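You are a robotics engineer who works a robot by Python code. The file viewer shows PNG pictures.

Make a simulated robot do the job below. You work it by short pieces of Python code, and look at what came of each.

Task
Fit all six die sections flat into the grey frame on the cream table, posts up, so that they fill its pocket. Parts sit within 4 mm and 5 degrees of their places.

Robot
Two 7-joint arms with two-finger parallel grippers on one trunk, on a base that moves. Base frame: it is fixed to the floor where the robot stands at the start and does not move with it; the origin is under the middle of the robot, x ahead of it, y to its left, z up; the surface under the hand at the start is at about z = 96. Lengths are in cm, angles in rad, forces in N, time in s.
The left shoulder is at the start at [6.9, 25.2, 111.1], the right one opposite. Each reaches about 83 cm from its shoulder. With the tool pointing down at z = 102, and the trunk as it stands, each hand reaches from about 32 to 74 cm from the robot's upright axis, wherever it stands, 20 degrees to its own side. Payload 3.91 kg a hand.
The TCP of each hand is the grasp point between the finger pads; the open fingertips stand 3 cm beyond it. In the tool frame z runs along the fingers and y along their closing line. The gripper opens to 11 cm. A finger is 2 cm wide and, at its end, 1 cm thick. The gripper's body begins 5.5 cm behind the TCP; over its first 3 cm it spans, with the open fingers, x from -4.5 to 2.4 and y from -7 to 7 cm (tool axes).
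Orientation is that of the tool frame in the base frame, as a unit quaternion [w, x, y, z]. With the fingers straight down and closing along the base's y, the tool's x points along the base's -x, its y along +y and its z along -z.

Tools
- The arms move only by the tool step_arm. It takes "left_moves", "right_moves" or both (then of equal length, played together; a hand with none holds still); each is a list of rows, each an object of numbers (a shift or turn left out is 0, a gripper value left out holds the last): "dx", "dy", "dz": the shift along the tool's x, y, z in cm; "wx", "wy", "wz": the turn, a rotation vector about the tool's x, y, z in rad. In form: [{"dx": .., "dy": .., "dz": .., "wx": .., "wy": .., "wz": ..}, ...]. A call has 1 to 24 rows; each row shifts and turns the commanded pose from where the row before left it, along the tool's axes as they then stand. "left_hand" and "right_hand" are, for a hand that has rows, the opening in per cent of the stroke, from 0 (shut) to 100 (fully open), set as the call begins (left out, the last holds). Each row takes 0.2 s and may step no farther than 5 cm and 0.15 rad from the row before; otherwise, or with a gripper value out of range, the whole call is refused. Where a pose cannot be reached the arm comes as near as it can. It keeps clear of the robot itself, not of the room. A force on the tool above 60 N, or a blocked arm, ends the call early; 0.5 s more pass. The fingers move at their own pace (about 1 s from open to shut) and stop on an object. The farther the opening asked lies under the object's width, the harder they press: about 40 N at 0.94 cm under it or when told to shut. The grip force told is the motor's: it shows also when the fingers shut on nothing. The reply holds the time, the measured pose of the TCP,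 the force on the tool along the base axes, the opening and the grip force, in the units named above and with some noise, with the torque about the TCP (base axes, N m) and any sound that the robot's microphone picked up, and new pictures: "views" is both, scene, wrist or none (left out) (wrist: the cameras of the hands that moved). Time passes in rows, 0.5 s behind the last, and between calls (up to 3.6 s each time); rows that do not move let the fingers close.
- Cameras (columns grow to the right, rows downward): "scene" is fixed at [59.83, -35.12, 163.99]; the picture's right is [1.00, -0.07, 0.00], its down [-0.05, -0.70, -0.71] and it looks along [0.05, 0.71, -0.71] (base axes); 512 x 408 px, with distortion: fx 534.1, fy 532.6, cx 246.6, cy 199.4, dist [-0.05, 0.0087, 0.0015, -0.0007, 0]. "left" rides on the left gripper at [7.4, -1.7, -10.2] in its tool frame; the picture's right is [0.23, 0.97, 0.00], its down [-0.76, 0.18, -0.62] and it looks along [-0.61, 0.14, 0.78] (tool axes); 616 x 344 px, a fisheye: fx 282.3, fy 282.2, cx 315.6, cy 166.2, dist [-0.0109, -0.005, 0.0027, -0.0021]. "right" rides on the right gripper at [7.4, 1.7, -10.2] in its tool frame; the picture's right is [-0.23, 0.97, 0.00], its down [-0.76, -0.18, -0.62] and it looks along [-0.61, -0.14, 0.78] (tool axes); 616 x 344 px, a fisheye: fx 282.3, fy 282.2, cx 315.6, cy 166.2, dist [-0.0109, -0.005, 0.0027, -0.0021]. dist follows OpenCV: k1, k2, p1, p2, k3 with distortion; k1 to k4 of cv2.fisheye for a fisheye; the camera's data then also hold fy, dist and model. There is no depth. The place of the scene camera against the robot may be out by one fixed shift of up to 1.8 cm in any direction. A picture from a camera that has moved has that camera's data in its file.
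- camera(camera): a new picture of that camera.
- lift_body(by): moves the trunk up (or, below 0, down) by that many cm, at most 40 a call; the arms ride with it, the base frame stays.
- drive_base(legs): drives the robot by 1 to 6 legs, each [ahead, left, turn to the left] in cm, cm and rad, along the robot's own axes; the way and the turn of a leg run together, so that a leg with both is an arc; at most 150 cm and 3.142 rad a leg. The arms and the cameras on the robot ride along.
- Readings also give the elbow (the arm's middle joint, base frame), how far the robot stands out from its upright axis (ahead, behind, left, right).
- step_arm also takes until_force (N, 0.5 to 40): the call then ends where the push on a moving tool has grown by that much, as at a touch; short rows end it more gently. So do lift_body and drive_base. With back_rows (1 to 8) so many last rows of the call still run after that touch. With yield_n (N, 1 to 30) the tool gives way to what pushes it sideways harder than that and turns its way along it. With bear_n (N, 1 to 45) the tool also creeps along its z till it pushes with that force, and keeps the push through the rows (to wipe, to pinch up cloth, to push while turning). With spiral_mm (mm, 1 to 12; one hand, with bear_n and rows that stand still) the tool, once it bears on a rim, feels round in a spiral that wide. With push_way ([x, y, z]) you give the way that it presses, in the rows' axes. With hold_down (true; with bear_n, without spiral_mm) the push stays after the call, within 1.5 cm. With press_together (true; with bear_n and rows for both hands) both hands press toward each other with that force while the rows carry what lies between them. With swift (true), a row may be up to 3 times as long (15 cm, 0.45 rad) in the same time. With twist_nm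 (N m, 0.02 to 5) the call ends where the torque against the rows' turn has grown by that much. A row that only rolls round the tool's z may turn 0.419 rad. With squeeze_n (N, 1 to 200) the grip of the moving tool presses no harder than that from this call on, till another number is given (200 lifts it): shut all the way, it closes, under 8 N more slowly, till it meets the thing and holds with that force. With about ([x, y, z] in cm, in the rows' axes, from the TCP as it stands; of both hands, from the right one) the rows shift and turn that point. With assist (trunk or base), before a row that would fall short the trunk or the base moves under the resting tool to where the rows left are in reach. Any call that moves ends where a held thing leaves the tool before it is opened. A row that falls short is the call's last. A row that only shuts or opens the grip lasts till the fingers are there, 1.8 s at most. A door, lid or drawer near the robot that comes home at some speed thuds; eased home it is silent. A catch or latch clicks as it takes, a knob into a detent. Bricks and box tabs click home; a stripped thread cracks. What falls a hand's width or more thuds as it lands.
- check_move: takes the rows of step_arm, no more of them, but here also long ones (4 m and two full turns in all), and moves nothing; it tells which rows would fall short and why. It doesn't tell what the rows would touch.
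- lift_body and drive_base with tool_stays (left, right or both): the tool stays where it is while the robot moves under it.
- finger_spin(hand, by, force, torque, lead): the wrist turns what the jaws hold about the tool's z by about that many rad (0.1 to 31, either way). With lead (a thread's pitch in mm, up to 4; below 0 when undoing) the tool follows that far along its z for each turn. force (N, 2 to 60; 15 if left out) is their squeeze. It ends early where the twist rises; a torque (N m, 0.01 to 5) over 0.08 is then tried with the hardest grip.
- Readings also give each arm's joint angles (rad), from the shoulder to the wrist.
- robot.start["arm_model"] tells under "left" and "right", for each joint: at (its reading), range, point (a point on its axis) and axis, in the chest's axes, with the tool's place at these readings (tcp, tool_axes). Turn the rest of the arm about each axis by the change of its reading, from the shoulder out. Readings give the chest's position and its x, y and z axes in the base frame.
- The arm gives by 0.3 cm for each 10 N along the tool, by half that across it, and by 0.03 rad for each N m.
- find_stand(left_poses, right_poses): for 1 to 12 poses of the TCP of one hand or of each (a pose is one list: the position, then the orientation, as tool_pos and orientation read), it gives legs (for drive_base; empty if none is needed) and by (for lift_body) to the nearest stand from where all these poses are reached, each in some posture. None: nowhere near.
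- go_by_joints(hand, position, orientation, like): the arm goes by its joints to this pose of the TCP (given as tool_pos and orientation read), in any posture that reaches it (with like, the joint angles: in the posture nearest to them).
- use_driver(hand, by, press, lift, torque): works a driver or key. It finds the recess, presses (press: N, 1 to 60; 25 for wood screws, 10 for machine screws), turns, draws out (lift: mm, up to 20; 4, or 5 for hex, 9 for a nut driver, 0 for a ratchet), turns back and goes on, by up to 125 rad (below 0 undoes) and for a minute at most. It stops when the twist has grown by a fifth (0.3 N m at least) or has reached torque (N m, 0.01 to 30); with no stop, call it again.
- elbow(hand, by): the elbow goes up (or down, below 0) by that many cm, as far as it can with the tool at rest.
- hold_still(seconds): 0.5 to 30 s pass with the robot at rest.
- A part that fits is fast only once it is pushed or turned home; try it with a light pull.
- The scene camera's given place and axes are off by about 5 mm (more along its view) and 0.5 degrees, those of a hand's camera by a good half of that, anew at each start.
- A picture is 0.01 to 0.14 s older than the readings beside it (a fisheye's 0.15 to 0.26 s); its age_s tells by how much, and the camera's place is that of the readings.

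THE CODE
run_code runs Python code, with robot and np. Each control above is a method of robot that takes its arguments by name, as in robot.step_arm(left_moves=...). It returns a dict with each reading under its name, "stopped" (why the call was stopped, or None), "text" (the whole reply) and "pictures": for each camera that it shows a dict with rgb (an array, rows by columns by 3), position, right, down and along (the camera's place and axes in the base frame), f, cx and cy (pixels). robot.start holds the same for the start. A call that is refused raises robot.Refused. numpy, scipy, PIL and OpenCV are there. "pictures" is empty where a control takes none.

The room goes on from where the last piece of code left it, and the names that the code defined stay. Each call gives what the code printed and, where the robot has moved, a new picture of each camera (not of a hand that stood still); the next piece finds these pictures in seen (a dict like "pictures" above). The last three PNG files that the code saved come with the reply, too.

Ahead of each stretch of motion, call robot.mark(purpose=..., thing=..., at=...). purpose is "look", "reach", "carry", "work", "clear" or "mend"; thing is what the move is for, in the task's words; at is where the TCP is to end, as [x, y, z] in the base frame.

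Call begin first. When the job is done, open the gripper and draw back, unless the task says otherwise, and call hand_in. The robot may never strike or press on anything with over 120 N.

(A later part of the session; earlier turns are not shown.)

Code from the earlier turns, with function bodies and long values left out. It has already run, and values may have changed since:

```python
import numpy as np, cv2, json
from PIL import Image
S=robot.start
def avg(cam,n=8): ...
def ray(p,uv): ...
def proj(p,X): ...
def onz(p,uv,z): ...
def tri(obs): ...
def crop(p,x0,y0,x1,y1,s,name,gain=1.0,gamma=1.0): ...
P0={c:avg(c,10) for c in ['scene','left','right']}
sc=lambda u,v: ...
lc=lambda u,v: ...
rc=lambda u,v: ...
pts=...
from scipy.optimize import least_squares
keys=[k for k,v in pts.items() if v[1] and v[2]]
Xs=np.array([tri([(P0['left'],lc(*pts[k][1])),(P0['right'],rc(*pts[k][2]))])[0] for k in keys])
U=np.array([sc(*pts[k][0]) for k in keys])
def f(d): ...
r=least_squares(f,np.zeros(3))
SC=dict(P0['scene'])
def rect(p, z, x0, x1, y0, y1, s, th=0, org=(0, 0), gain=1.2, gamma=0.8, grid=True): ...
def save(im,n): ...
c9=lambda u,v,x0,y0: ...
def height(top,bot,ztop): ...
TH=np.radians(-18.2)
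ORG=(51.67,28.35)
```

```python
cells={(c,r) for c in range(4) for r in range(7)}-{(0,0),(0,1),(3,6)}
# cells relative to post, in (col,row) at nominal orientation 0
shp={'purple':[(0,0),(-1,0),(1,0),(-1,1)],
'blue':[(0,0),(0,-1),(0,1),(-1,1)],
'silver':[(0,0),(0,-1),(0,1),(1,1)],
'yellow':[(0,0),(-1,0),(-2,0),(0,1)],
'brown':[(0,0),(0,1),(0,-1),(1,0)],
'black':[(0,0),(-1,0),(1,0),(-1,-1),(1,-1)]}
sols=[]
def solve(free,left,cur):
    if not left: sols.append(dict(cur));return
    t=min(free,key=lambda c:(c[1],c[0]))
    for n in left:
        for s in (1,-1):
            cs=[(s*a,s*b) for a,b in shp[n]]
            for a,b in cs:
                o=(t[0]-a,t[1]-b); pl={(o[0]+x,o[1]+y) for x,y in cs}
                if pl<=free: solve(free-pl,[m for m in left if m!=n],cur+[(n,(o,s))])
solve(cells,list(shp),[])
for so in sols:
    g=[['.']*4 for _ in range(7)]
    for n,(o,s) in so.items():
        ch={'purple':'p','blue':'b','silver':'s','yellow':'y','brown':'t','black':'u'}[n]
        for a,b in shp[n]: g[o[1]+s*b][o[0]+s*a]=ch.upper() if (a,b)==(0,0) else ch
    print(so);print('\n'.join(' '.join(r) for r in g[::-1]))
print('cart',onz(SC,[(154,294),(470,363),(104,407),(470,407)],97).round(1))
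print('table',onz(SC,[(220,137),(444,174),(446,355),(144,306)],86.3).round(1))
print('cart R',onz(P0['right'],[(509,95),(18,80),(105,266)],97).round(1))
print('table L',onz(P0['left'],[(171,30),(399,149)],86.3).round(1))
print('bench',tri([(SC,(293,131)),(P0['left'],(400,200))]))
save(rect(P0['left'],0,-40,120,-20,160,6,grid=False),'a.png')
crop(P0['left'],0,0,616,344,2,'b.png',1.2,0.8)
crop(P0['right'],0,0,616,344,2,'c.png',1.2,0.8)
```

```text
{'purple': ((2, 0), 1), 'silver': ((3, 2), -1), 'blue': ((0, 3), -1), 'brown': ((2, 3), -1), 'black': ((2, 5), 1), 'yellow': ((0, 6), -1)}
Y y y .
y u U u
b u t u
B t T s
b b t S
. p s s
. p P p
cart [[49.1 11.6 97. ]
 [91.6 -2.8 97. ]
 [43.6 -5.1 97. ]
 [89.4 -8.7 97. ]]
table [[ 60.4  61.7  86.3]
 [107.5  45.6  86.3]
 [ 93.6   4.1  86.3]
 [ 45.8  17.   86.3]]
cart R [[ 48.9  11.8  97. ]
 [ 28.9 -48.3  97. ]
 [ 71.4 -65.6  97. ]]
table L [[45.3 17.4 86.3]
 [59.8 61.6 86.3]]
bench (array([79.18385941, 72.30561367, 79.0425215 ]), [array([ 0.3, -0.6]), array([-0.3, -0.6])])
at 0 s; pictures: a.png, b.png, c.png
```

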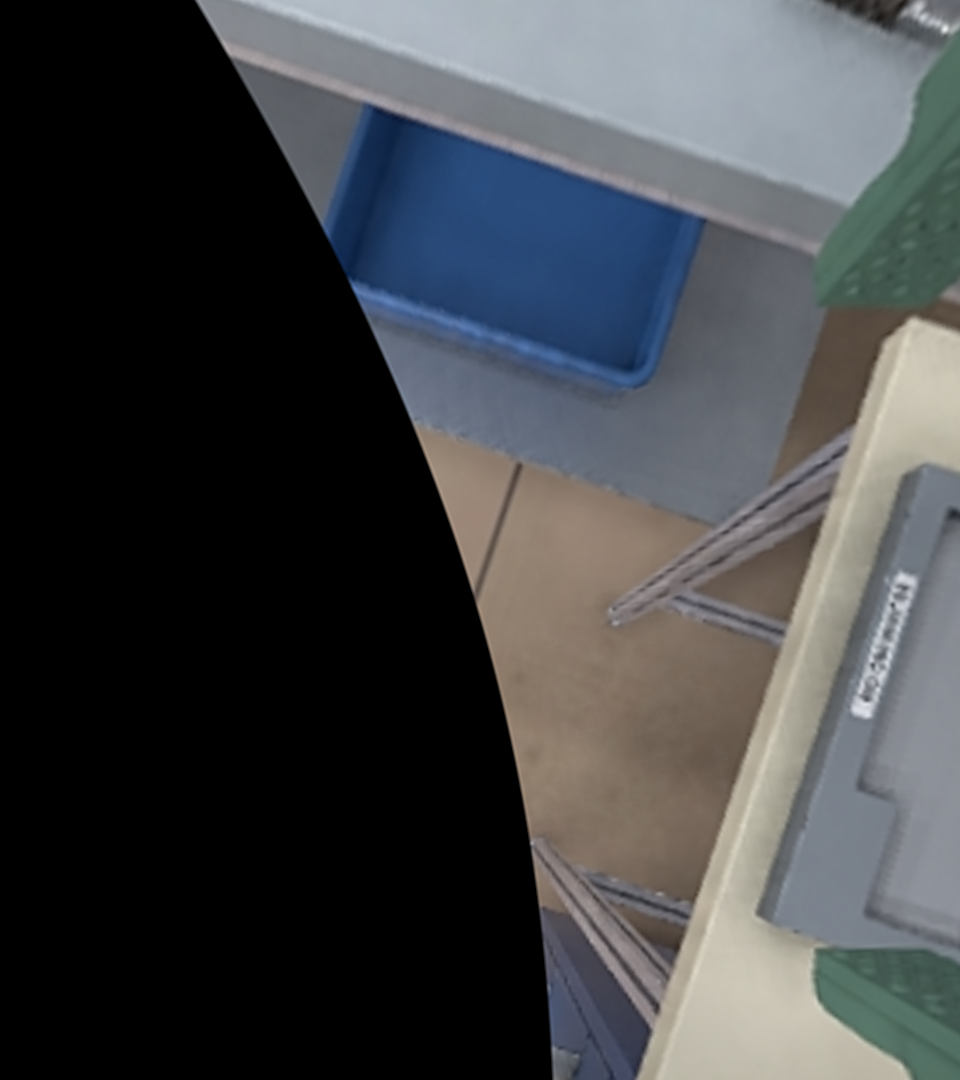

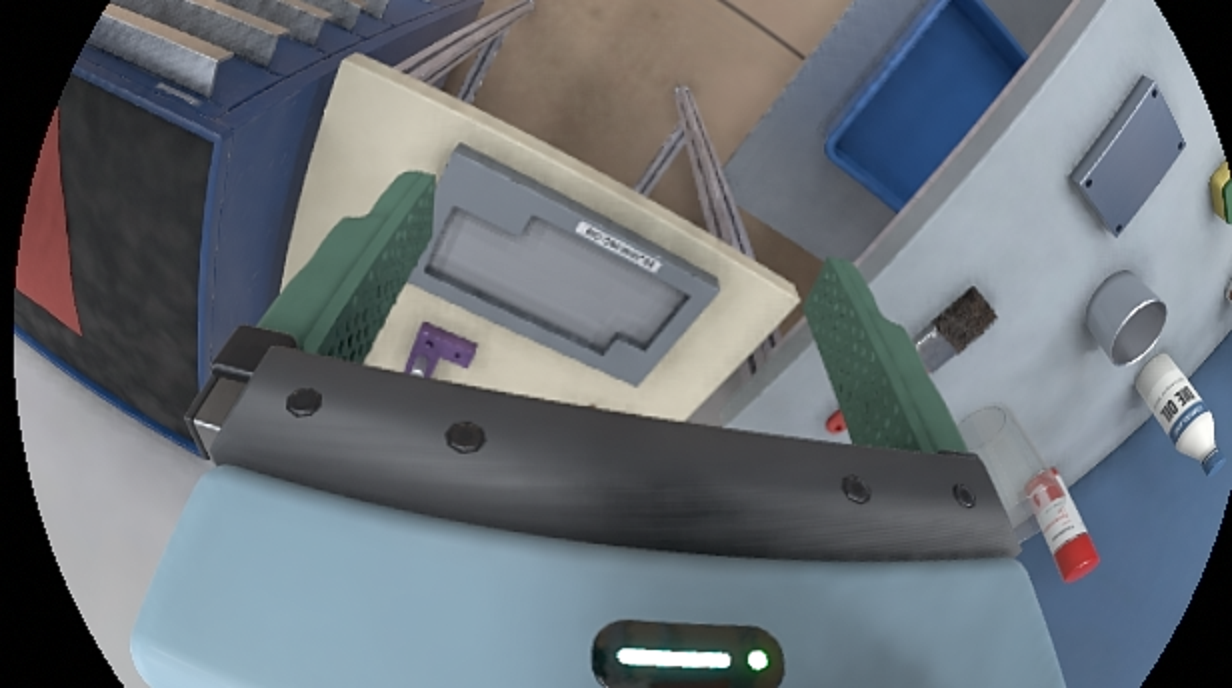

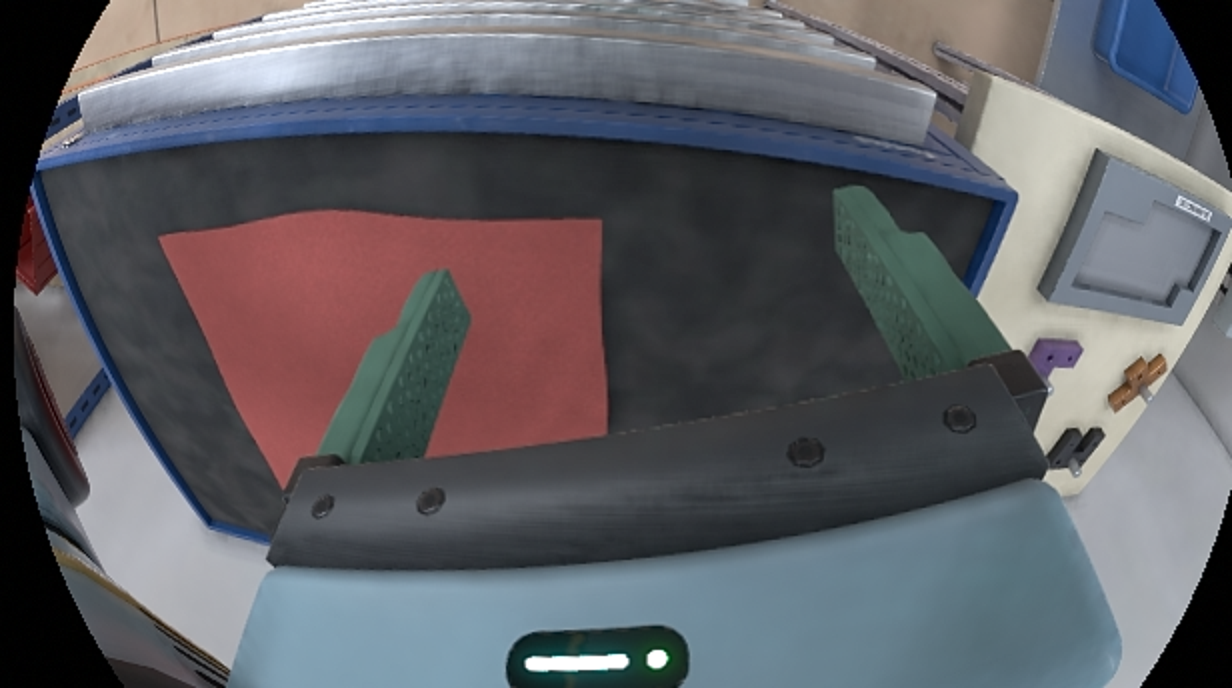

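```python
from scipy.spatial.transform import Rotation as Rot
def Rz(a): return np.array([[np.cos(a),-np.sin(a),0],[np.sin(a),np.cos(a),0],[0,0,1]])
R0=np.diag([-1.,1,-1])
def Rt(psi): return Rz(psi)@R0
def q_of(R):
    x,y,z,w=Rot.from_matrix(R).as_quat(); return [float(w),float(x),float(y),float(z)]
def R_of(q): return Rot.from_quat([q[1],q[2],q[3],q[0]]).as_matrix()
def W(u,v,z): return np.array([ORG[0],ORG[1],z])+Rz(TH)@[u,v,0]
post={'purple':(23.2,5.3),'blue':(35.5,8.6),'silver':(26.1,-2.25),'yellow':(36.1,-8.8),'brown':(24.1,26.65),'black':(37.2,22.3)}
dlt={'purple':-1.5,'blue':-87.5,'silver':-86,'yellow':-99,'brown':-50.6,'black':91}
so=sols[0]
tgt={n:(1.8+2.6*(o[0]+.5),1.97+3.2*(o[1]+.5)) for n,(o,s) in so.items()}
def pose(uv,psi,z=91): return [float(a) for a in W(*uv,z)]+q_of(Rt(TH+np.radians(psi)))
L=[]
for n in post:
    a=-dlt[n]/2
    L+= [pose(post[n],a),pose(tgt[n],-a)]
    print(n,np.round(L[-2][:3],1),np.round(L[-1][:3],1))
    print('  L',robot.find_stand(left_poses=L[-2:])['text'])
    print('  R',robot.find_stand(right_poses=L[-2:])['text'])
print(robot.find_stand(left_poses=L))
print(robot.find_stand(right_poses=L))
```

```text
purple [75.4 26.1 91. ] [60.7 29.1 91. ]
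  L legs: [[15.0, 0.0, 0.0], [0.0, 0.0, -0.262]]
by: 0.0
  R legs: [[15.0, 15.0, 0.0], [0.0, 0.0, 0.524]]
by: 0.0
blue [88.1 25.4 91. ] [58.7 39.9 91. ]
  L legs: [[22.5, -7.5, 0.0], [0.0, 0.0, -0.262]]
by: 0.0
  R legs: [[30.0, 45.0, 0.0]]
by: 0.0
silver [75.8 18.1 91. ] [65.1 34.4 91. ]
  L legs: [[15.0, 0.0, 0.0], [0.0, 0.0, -0.262]]
by: 0.0
  R legs: [[15.0, 22.5, 0.0], [0.0, 0.0, 0.262]]
by: 0.0
yellow [83.2  8.7 91. ] [61.7 49.  91. ]
  L legs: [[22.5, -7.5, 0.0], [0.0, 0.0, -0.262]]
by: 0.0
  R legs: [[30.0, 45.0, 0.0]]
by: 0.0
brown [82.9 46.1 91. ] [63.7 38.3 91. ]
  L legs: [[15.0, 15.0, 0.0], [0.0, 0.0, -0.524]]
by: 0.0
  R legs: [[30.0, 52.5, 0.0]]
by: 0.0
black [94.  37.9 91. ] [65.7 44.3 91. ]
  L legs: [[30.0, 45.0, 0.0], [0.0, 0.0, -0.524]]
by: 0.0
  R legs: [[30.0, 52.5, 0.0], [0.0, 0.0, 0.262]]
by: 0.0
{'stopped': None, 'text': 'legs: [[15.0, 7.5, 0.0], [0.0, 0.0, -0.524]]\nby: -10.0', 'legs': [[15.0, 7.5, 0.0], [0.0, 0.0, -0.524]], 'by': -10.0, 'pictures': {}}
{'stopped': None, 'text': 'legs: [[30.0, 45.0, 0.0]]\nby: 0.0', 'legs': [[30.0, 45.0, 0.0]], 'by': 0.0, 'pictures': {}}
at 0 s; pictures: scene
```

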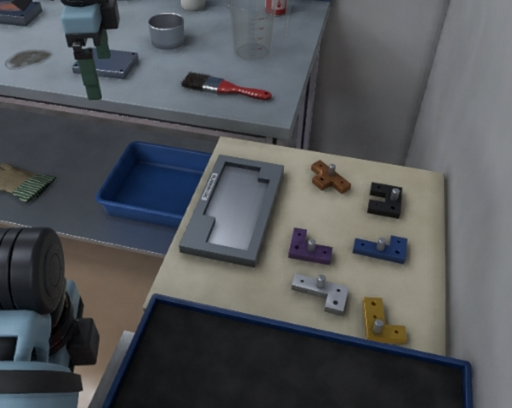

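```python
def rel(p,u,v,h):
    B=W(u,v,0); H=TH+np.radians(h)
    X=Rz(-H)@(np.array(p[:3])-B); R=Rz(-H)@R_of(p[3:])
    return [float(a) for a in X]+q_of(R)
for u in (-40,-37):
  for v in (-20,-10,0):
    for h in (0,-12,-25):
        r_=robot.find_stand(left_poses=[rel(p,u,v,h) for p in L])
        print(u,v,h,r_['legs'],r_['by'])
print('handle',tri([(SC,(124,331)),(P0['right'],(467.5,46))]))
save(rect(SC,0,-40,120,-20,160,6,grid=False),'a.png')
```

```text
-40 -20 0 [[22.5, -7.5, 0.0]] 10.0
-40 -20 -12 [[15.0, -7.5, 0.0]] 0.0
-40 -20 -25 [[7.5, 0.0, 0.0]] -10.0
-40 -10 0 [[7.5, -7.5, 0.0], [0.0, 0.0, -0.524]] -20.0
-40 -10 -12 [[15.0, -15.0, 0.0]] 0.0
-40 -10 -25 [[7.5, 0.0, 0.0], [0.0, 0.0, -0.262]] -20.0
-40 0 0 [[0.0, 0.0, -1.047]] -20.0
-40 0 -12 [[15.0, -22.5, 0.0]] 0.0
-40 0 -25 [[7.5, -7.5, 0.0], [0.0, 0.0, -0.262]] -20.0
-37 -20 0 [[7.5, 0.0, 0.0], [0.0, 0.0, -0.262]] -20.0
-37 -20 -12 [[7.5, 0.0, 0.0], [0.0, 0.0, -0.262]] -20.0
-37 -20 -25 [[7.5, 0.0, 0.0]] -20.0
-37 -10 0 [[7.5, -7.5, 0.0], [0.0, 0.0, -0.262]] -20.0
-37 -10 -12 [[7.5, -7.5, 0.0], [0.0, 0.0, -0.262]] -20.0
-37 -10 -25 [[0.0, 0.0, -0.262]] -20.0
-37 0 0 [[7.5, -22.5, 0.0], [0.0, 0.0, -0.524]] 10.0
-37 0 -12 [[0.0, 0.0, -1.047]] -20.0
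-37 0 -25 [[15.0, -22.5, 0.0]] 0.0
handle (array([44.28358846,  8.28235391, 92.9341996 ]), [array([ 0. , -0.4]), array([-0.5, -0.1])])
at 0 s; pictures: scene, a.png
```

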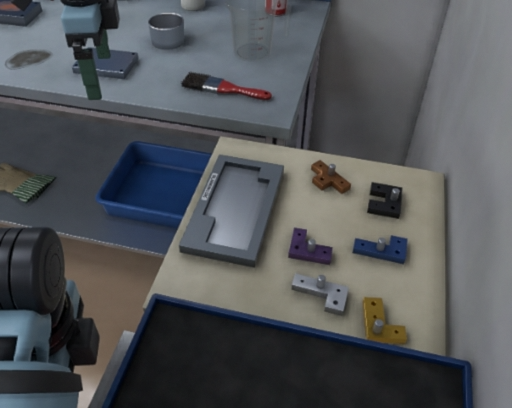

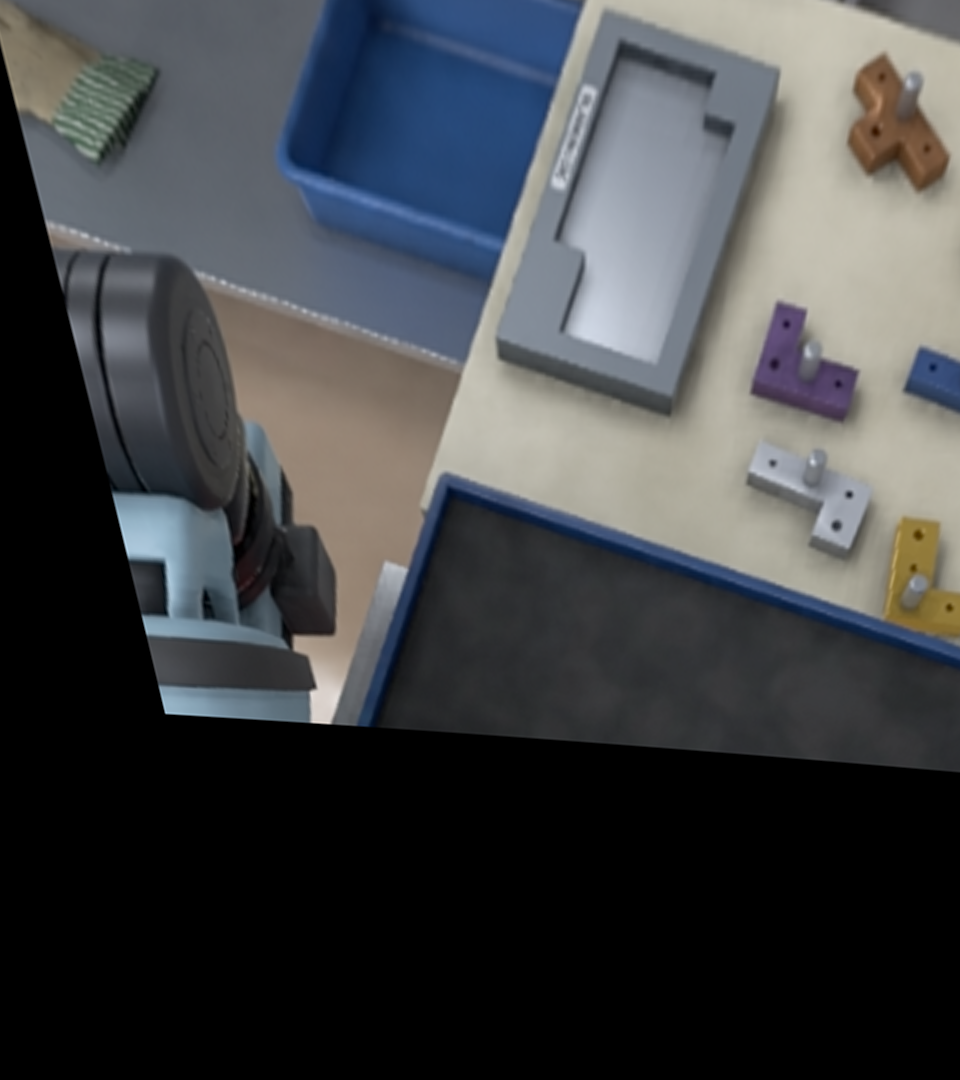

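```python
AM=S['arm_model']
def fk(hand,q,ch):
    m=AM[hand]; R=np.eye(3); t=np.zeros(3); P=[];A=[]
    for i in range(7):
        a=np.array(m['axis'][i]);a=a/np.linalg.norm(a);p=np.array(m['point'][i])
        P.append(R@p+t);A.append(R@a)
        Ri=Rot.from_rotvec(a*(q[i]-m['at'][i])).as_matrix()
        t=t+R@(p-Ri@p); R=R@Ri
    cp,cR=ch
    T=R@np.array(m['tcp'])+t; Ra=R@np.array(m['tool_axes']).T
    return cp+cR@T,cR@Ra,[cp+cR@p for p in P],[cR@a for a in A]
def chest(r): return np.array(r['chest position']),np.array(r['chest axes']).T
CH=chest(S)
for h in('left','right'):
    T,R,P,A=fk(h,S[h+'_joint angles'],CH);print(T.round(2),R.round(2),np.round(P,1))
def rows_to(p0,R0_,p1,R1,n=1):
    rows=[];rv=Rot.from_matrix(R0_.T@R1).as_rotvec();R=R0_.copy()
    for i in range(n):
        d=R.T@(np.array(p1)-p0)/n
        rows.append(dict(dx=d[0],dy=d[1],dz=d[2],wx=rv[0]/n,wy=rv[1]/n,wz=rv[2]/n));R=R@Rot.from_rotvec(rv/n).as_matrix()
    return [{k:float(v) for k,v in r.items()} for r in rows]
pL=np.array(S['left_tool_pos']);RL=R_of(S['left_orientation'])
for x in (62,66,69,72,76,80,85,90):
    print(x,robot.check_move(left_moves=rows_to(pL,RL,[x,25,91],Rt(0)))['text'])
```

```text
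[ 41.32  40.52 119.65] [[-1. -0.  0.]
 [-0.  1.  0.]
 [-0.  0. -1.]] [[  7.   18.1 111.1]
 [  7.   25.1 111.1]
 [  7.9  33.  117.2]
 [ 12.8  50.4 132.2]
 [ 22.3  48.7 135.6]
 [ 41.3  40.5 138.7]
 [ 41.3  40.5 133.2]]
[ 42.5   -8.46 111.  ] [[-1.  0.  0.]
 [ 0.  1.  0.]
 [-0.  0. -1.]] [[  7.  -18.3 111.1]
 [  7.  -25.3 111.1]
 [ 16.1 -29.2 112.2]
 [ 38.3 -35.8 116.2]
 [ 41.6 -27.3 121.1]
 [ 42.5  -8.5 130. ]
 [ 42.5  -8.5 124.5]]
62 every row is in reach
66 left hand would fall short: row 1 (row 1: joint 2 at its end (1 is at the shoulder); short by 4.0 cm and 0.0 rad; another posture of the arm reaches the last pose; with assist the robot looks for a place from which the rows are in reach)
69 left hand would fall short: row 1 (row 1: joint 2 at its end (1 is at the shoulder); short by 7.5 cm and 0.0 rad; another posture of the arm reaches the last pose; with assist the robot looks for a place from which the rows are in reach)
72 left hand would fall short: row 1 (row 1: joint 2 at its end (1 is at the shoulder); short by 10.9 cm and 0.0 rad; the last pose is in reach with the trunk moved by -5.0 cm; with assist the robot looks for a place from which the rows are in reach)
76 left hand would fall short: row 1 (row 1: joint 2 at its end (1 is at the shoulder); short by 15.5 cm and 0.0 rad; no clear posture reaches the last pose from here; it does with the base 10.0 cm ahead and 0.0 to the left; it does with the tool turned by [0.0, -0.524, 0.0] rad about the base axes; with assist the robot looks for a place from which the rows are in reach)
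80 left hand would fall short: row 1 (row 1: joint 2 at its end (1 is at the shoulder); short by 20.0 cm and 0.0 rad; no clear posture reaches the last pose from here; it does with the base 20.0 cm ahead and 0.0 to the left; with assist the robot looks for a place from which the rows are in reach)
85 left hand would fall short: row 1 (row 1: joint 2 at its end (1 is at the shoulder); short by 25.4 cm and 0.0 rad; no clear posture reaches the last pose from here; it does with the base 20.0 cm ahead and 0.0 to the left; with assist the robot looks for a place from which the rows are in reach)
90 left hand would fall short: row 1 (row 1: joint 2 at its end (1 is at the shoulder); short by 30.5 cm and 0.0 rad; no clear posture reaches the last pose from here; it does with the base 30.0 cm ahead and 0.0 to the left; with assist the robot looks for a place from which the rows are in reach)
at 0 s; pictures: scene
```

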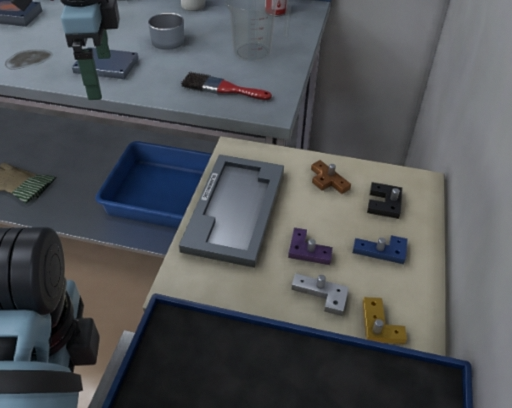

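```python
LO,HI=np.array(AM['left']['range']).T
_ax=[np.array(a)/np.linalg.norm(a) for a in AM['left']['axis']]
def ik(p,R,ch,q0,it=60,ns=0.15):
    q=np.array(q0,float)
    for i in range(it):
        T,Ra,P,A=fk('left',q,ch)
        e=np.r_[(p-T)/30,Rot.from_matrix(R@Ra.T).as_rotvec()]
        J=np.array([np.r_[np.cross(A[k],T-P[k])/30,A[k]] for k in range(7)]).T
        Jp=J.T@np.linalg.inv(J@J.T+1e-4*np.eye(6))
        x=(q-(LO+HI)/2)/((HI-LO)/2)
        g=-x**7
        dq=Jp@e+(ns*(np.eye(7)-Jp@J)@g if i<it-6 else 0)
        m=np.abs(dq).max()
        if m>0.3:dq*=0.3/m
        q=np.clip(q+dq,LO,HI)
    T,Ra,P,A=fk('left',q,ch)
    return q,np.linalg.norm(p-T)+10*np.linalg.norm(Rot.from_matrix(R@Ra.T).as_rotvec()),P
def chest_at(u,v,h,dz=0):
    H=TH+np.radians(h); return W(u,v,0)+Rz(H)@(np.array([5.2,0,112.1+dz])),Rz(H)@CH[1]
qn=[2.3,0.8,-1.3,1.6,-1.4,1.6,0]
for s3 in (-1,1):
  for s5 in (-1,1):
    for s6 in (-1,1):
        q,e,P=ik(W(23,5,97),Rt(TH-0.5),chest_at(-38,-10,-32),[2.3,0.8,1.3*s3,1.6,1.4*s5,1.6*s6,0])
        print(s3,s5,s6,q.round(2),round(e,2),P[3].round(0))
```

```text
-1 -1 -1 [ 2.11 -0.4   1.46  1.9  -1.64 -1.67 -1.44] 0.25 [ 49.  11. 113.]
-1 -1 1 [ 2.09  1.39 -1.44  1.9  -1.52  1.71 -2.57] 0.0 [ 67.  55. 112.]
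-1 1 -1 [ 2.12  1.39 -1.47  1.9   1.62 -1.7   0.57] 0.0 [ 67.  55. 112.]
-1 1 1 [ 2.2   0.91 -1.58  1.09 -0.87  1.92 -2.22] 22.3 [ 70.  40. 114.]
1 -1 -1 [ 2.26 -0.4   1.63  1.9  -1.73 -1.53 -1.43] 0.41 [ 48.  11. 117.]
1 -1 1 [ 2.32 -0.4   1.7   1.9   1.37  1.47  1.73] 0.11 [ 48.  11. 119.]
1 1 -1 [ 1.72  1.37 -1.02  1.9   1.57 -1.79  0.58] 0.0 [ 67.  55. 109.]
1 1 1 [ 2.31 -0.4   1.68  1.9   1.38  1.48  1.72] 0.19 [ 48.  11. 118.]
at 0 s; pictures: none, as the robot has not moved
```

```python
ST=(-40.5,-7,-37)
ch=chest_at(*ST)
qn=np.array([2.12,1.39,-1.47,1.9,1.62,-1.7,0.57])
pick_psi={'purple':0,'blue':45,'silver':45,'yellow':-70,'brown':25,'black':-90}
for n in post:
  for a in ([pick_psi[n]] if n!='yellow' else [-70,70]):
    for uv,ps in ((post[n],a),(tgt[n],a+dlt[n])):
        for z in (91,100):
            q,e,P=ik(W(*uv,z),Rt(TH+np.radians(ps)),ch,qn)
            print(n,round(ps),z,q.round(2),round(e,2),P[3].round(0),np.minimum(q-LO,HI-q).min().round(2))
print(robot.find_stand(left_poses=[rel(p,*ST) for p in L])['text'])
```

```text
purple 0 91 [ 1.96  1.44 -1.48  1.86  1.55 -1.55  1.06] 0.0 [ 67.  56. 111.] 0.45
purple 0 100 [ 2.21  1.42 -1.48  1.83  1.65 -1.78  1.07] 0.0 [ 67.  55. 112.] 0.23
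purple -2 91 [ 1.89  1.58 -1.43  2.41  1.54 -1.54  1.45] 0.0 [ 65.  60. 111.] 0.1
purple -2 100 [ 2.1   1.54 -1.29  2.37  1.79 -1.78  1.47] 0.0 [ 65.  59. 112.] 0.14
blue 45 91 [ 2.02  1.24 -1.53  1.26  1.56 -1.55  1.45] 0.0 [ 68.  49. 111.] 0.45
blue 45 100 [ 2.28  1.22 -1.61  1.22  1.58 -1.74  1.44] 0.0 [ 68.  49. 114.] 0.27
blue -42 91 [ 1.73  2.03 -1.38  2.51  1.55 -1.38  0.48] 3.52 [ 55.  70. 116.] 0.0
blue -42 100 [ 1.65  2.09 -0.92  2.51  1.91 -1.55  0.43] 1.46 [ 53.  70. 119.] 0.0
silver 45 91 [ 2.04  1.21 -1.56  1.68  1.56 -1.55  1.9 ] 0.0 [ 69.  48. 111.] 0.46
silver 45 100 [ 2.29  1.19 -1.62  1.65  1.66 -1.72  1.9 ] 0.0 [ 69.  48. 114.] 0.29
silver -41 91 [ 1.79  1.77 -1.37  2.34  1.56 -1.48  0.5 ] 0.0 [ 61.  65. 113.] 0.18
silver -41 100 [ 1.79  1.76 -1.03  2.3   1.78 -1.72  0.5 ] 0.0 [ 61.  65. 114.] 0.21
yellow -70 91 [ 2.06  0.83 -1.59  1.03  1.58 -1.55 -0.38] 0.0 [ 68.  36. 111.] 0.46
yellow -70 100 [ 2.26  0.81 -1.67  0.99  1.66 -1.68 -0.39] 0.0 [ 68.  35. 116.] 0.33
yellow -169 91 [ 1.78  2.34 -1.49  2.47  1.59 -1.32 -2.16] 0.0 [ 46.  74. 118.] 0.04
yellow -169 100 [ 1.83  2.37 -1.16  2.44  1.86 -1.59 -2.2 ] 0.0 [ 45.  75. 118.] 0.08
yellow 70 91 [ 2.06  0.83 -1.58  1.03  1.57 -1.55  2.07] 0.0 [ 68.  36. 111.] 0.46
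yellow 70 100 [ 2.27  0.81 -1.67  0.99  1.66 -1.67  2.05] 0.0 [ 68.  35. 116.] 0.33
yellow -29 91 [ 1.76  2.34 -1.49  2.47  1.59 -1.31  0.28] 0.0 [ 46.  74. 118.] 0.04
yellow -29 100 [ 1.8   2.38 -1.15  2.44  1.87 -1.56  0.24] 0.0 [ 44.  74. 118.] 0.08
brown 25 91 [ 1.78  1.83 -1.39  1.67  1.63 -1.46  0.93] 0.0 [ 60.  66. 113.] 0.55
brown 25 100 [ 1.62  1.85 -1.02  1.65  1.7  -1.67  0.92] 0.0 [ 60.  66. 115.] 0.33
brown -26 91 [ 1.75  1.93 -1.36  2.42  1.57 -1.42  0.7 ] 0.0 [ 57.  68. 115.] 0.1
brown -26 100 [ 1.64  1.96 -0.94  2.38  1.84 -1.6   0.67] 0.0 [ 57.  68. 117.] 0.13
black -90 91 [ 1.98  1.37 -1.49  1.04  1.56 -1.56 -1.26] 0.0 [ 67.  54. 111.] 0.45
black -90 100 [ 2.25  1.34 -1.52  1.    1.48 -1.77 -1.28] 0.0 [ 68.  53. 113.] 0.23
black 1 91 [ 1.74  2.12 -1.41  2.36  1.6  -1.36  0.92] 0.0 [ 52.  71. 116.] 0.15
black 1 100 [ 1.63  2.18 -1.04  2.32  1.86 -1.52  0.87] 0.0 [ 51.  71. 120.] 0.19
legs: [[7.5, 0.0, 0.0]]
by: -20.0
at 0 s; pictures: scene
```

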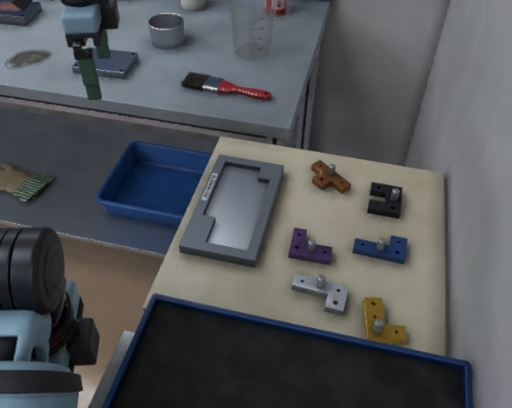

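```python
ST=(-41,-13.5,-29)
ch=chest_at(*ST)
pick_psi={'purple':0,'blue':45,'silver':45,'yellow':70,'brown':25,'black':-70}
def chain(p0,R0_,poses):
    rows=[]
    for p,R in poses:
        rows+=rows_to(p0,R0_,p,R);p0=np.array(p);R0_=R
    return rows
for n in post:
    a=pick_psi[n];ps_=[]
    for uv,ps,z in ((post[n],a,96),(post[n],a,91),(post[n],a,97),(tgt[n],a+dlt[n],97),(tgt[n],a+dlt[n],91.5)):
        q,e,P=ik(W(*uv,z),Rt(TH+np.radians(ps)),ch,qn)
        if z<92: print(n,round(ps),z,q.round(2),round(e,2),P[3].round(0),np.minimum(q-LO,HI-q).min().round(2))
        pp=rel(pose(uv,ps,z),*ST);ps_.append((pp[:3],R_of(pp[3:])))
    print('   ',robot.check_move(left_moves=chain(pL,RL,ps_))['text'])
    print('   ',[robot.find_stand(left_poses=[list(p)+q_of(R)])['text'] for p,R in (ps_[1],ps_[4])])
```

```text
purple 0 91 [ 2.01  1.34 -1.52  1.74  1.55 -1.56  0.91] 0.0 [ 62.  54. 111.] 0.45
purple -2 91.5 [ 1.92  1.54 -1.44  2.32  1.55 -1.56  1.26] 0.0 [ 59.  60. 111.] 0.19
    every row is in reach
    ['legs: []\nby: 0.0', 'legs: []\nby: 0.0']
blue 45 91 [ 2.04  1.07 -1.56  1.06  1.56 -1.55  1.28] 0.0 [ 65.  46. 111.] 0.45
blue -42 91.5 [ 1.74  1.96 -1.34  2.46  1.58 -1.42  0.28] 0.0 [ 49.  69. 115.] 0.05
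    every row is in reach
    ['legs: [[7.5, 7.5, 0.0]]\nby: 0.0', 'legs: []\nby: 0.0']
silver 45 91 [ 2.06  1.11 -1.58  1.58  1.56 -1.55  1.76] 0.0 [ 65.  47. 111.] 0.46
silver -41 91.5 [ 1.84  1.69 -1.37  2.22  1.57 -1.52  0.32] 0.0 [ 56.  64. 112.] 0.29
    every row is in reach
    ['legs: []\nby: 0.0', 'legs: []\nby: 0.0']
yellow 70 91 [ 2.06  0.7  -1.58  0.88  1.57 -1.55  1.91] 0.0 [ 64.  33. 111.] 0.46
yellow -29 91.5 [ 1.75  2.2  -1.43  2.32  1.63 -1.35  0.12] 0.0 [ 42.  72. 117.] 0.2
    every row is in reach
    ['legs: [[7.5, 7.5, 0.0]]\nby: 0.0', 'legs: []\nby: 0.0']
brown 25 91 [ 1.87  1.64 -1.41  1.47  1.59 -1.52  0.78] 0.0 [ 57.  62. 111.] 0.49
brown -26 91.5 [ 1.77  1.84 -1.34  2.29  1.59 -1.47  0.52] 0.0 [ 52.  67. 114.] 0.22
    every row is in reach
    ['legs: []\nby: 0.0', 'legs: []\nby: 0.0']
black -70 91 [ 2.02  1.11 -1.51  0.68  1.55 -1.56 -1.14] 0.0 [ 64.  47. 110.] 0.45
black 21 91.5 [ 1.74  1.99 -1.37  2.21  1.62 -1.41  1.1 ] 0.0 [ 48.  69. 115.] 0.3
    every row is in reach
    ['legs: [[7.5, 7.5, 0.0]]\nby: 0.0', 'legs: []\nby: 0.0']
at 0 s; pictures: scene
```

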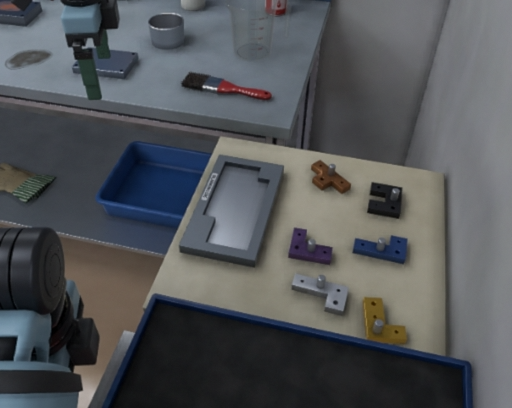

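```python
B=W(ST[0],ST[1],0)[:2]; H=TH+np.radians(ST[2])
al=(Rz(-H/2)[:2,:2]@B)/(np.sin(H/2)/(H/2))
print(B,H,al)
robot.mark(purpose='reach',thing='purple die section',at=[float(a) for a in np.r_[B+Rz(H)[:2,:2]@pL[:2],119.5]])
r=robot.drive_base(legs=[[float(al[0]),float(al[1]),float(H)]])
print(r['text'])
```

```text
[ 8.50462449 28.33110896] -0.8237954069413236 [-3.65138773 30.2135083 ]
time_s: 3.6
left_tool_pos: [66.65, 26.19, 119.51]
left_orientation: [0.0, 0.399, 0.917, 0.0]
left_ft_force: [1.1, 0.1, -0.9]
left_wrist_torque: [-0.05, 0.01, 0.02]
left_opening: 10.99
left_grasp_force: 0.1
left_joint angles: [0.36, 2.238, 0.485, 1.709, 2.271, -1.717, 0.41]
left_elbow: [54.09, 53.52, 132.16]
right_tool_pos: [31.64, -8.0, 110.87]
right_orientation: [-0.001, 0.399, 0.917, 0.0]
right_ft_force: [-0.8, -0.2, -1.0]
right_wrist_torque: [0.02, 0.01, 0.02]
right_opening: 10.96
right_grasp_force: 0.2
right_joint angles: [2.196, 0.4, -1.122, 1.84, -1.312, 2.011, -1.616]
right_elbow: [8.38, -23.48, 116.08]
trunk travel left (down, up): [-37.5, 13.9]
robot x, y, heading: [8.9, 28.66, -0.822]
stands out: [47.6, 29.9, 58.4, 42.6]
chest position: [12.34, 24.95, 112.05]
chest axes: [[0.5954, -0.6409, -0.4845], [0.7326, 0.6806, 0.0], [0.3297, -0.3549, 0.8748]]
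at 4 s; pictures: scene, right, left
```

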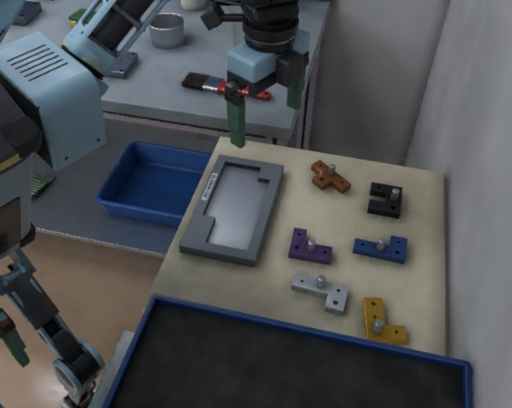

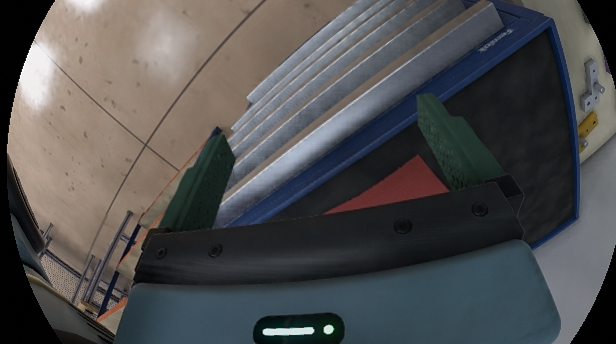

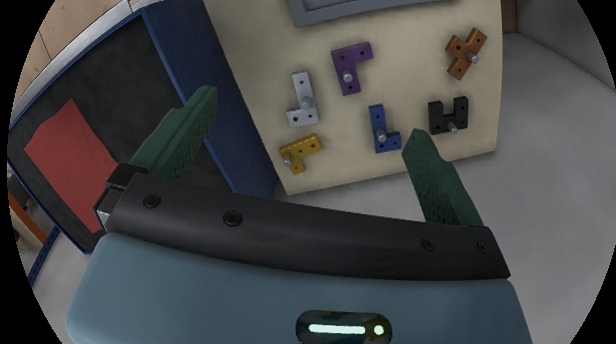

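```python
def state():
    return robot.hold_still(seconds=0.5)
r1=r
P1=avg('left',10)
print({k:(np.round(v,4) if k!='rgb' and k!='model' else 0) for k,v in P1.items()})
print(robot.camera(camera='left').keys())
ps=[robot.camera(camera='left')['pictures']['left'] for i in range(6)]
print(np.array([np.r_[p['position'],p['along']] for p in ps]))
crop(P1,260,0,510,200,5,'a.png',1.2,0.8)
save(rect(P1,87.6,12,45,-14,33,26,TH,ORG),'b.png')
S1=avg('scene',6)
crop(S1,170,0,340,170,7,'c.png',1.3,0.7)
```

```text
{'position': array([ 60.28,  30.45, 129.76]), 'right': array([5.596e-01, 8.288e-01, 1.000e-04]), 'down': array([ 0.6475, -0.4373,  0.624 ]), 'along': array([ 0.5172, -0.3491, -0.7814]), 'f': np.float64(282.3), 'cx': np.float64(315.6), 'cy': np.float64(166.2), 'fy': np.float64(282.2), 'dist': array([-0.0109, -0.005 ,  0.0027, -0.0021]), 'model': 0, 'age_s': np.float64(0.185), 'rgb': 0}
dict_keys(['stopped', 'text', 'taken', 'pictures'])
[[ 60.28    30.45   129.76     0.5172  -0.3491  -0.7814]
 [ 60.28    30.45   129.76     0.5172  -0.3491  -0.7814]
 [ 60.28    30.45   129.76     0.5172  -0.3491  -0.7814]
 [ 60.28    30.45   129.76     0.5172  -0.3491  -0.7814]
 [ 60.28    30.45   129.76     0.5172  -0.3491  -0.7814]
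 [ 60.28    30.45   129.76     0.5172  -0.3491  -0.7814]]
at 4 s; pictures: a.png, b.png, c.png
```

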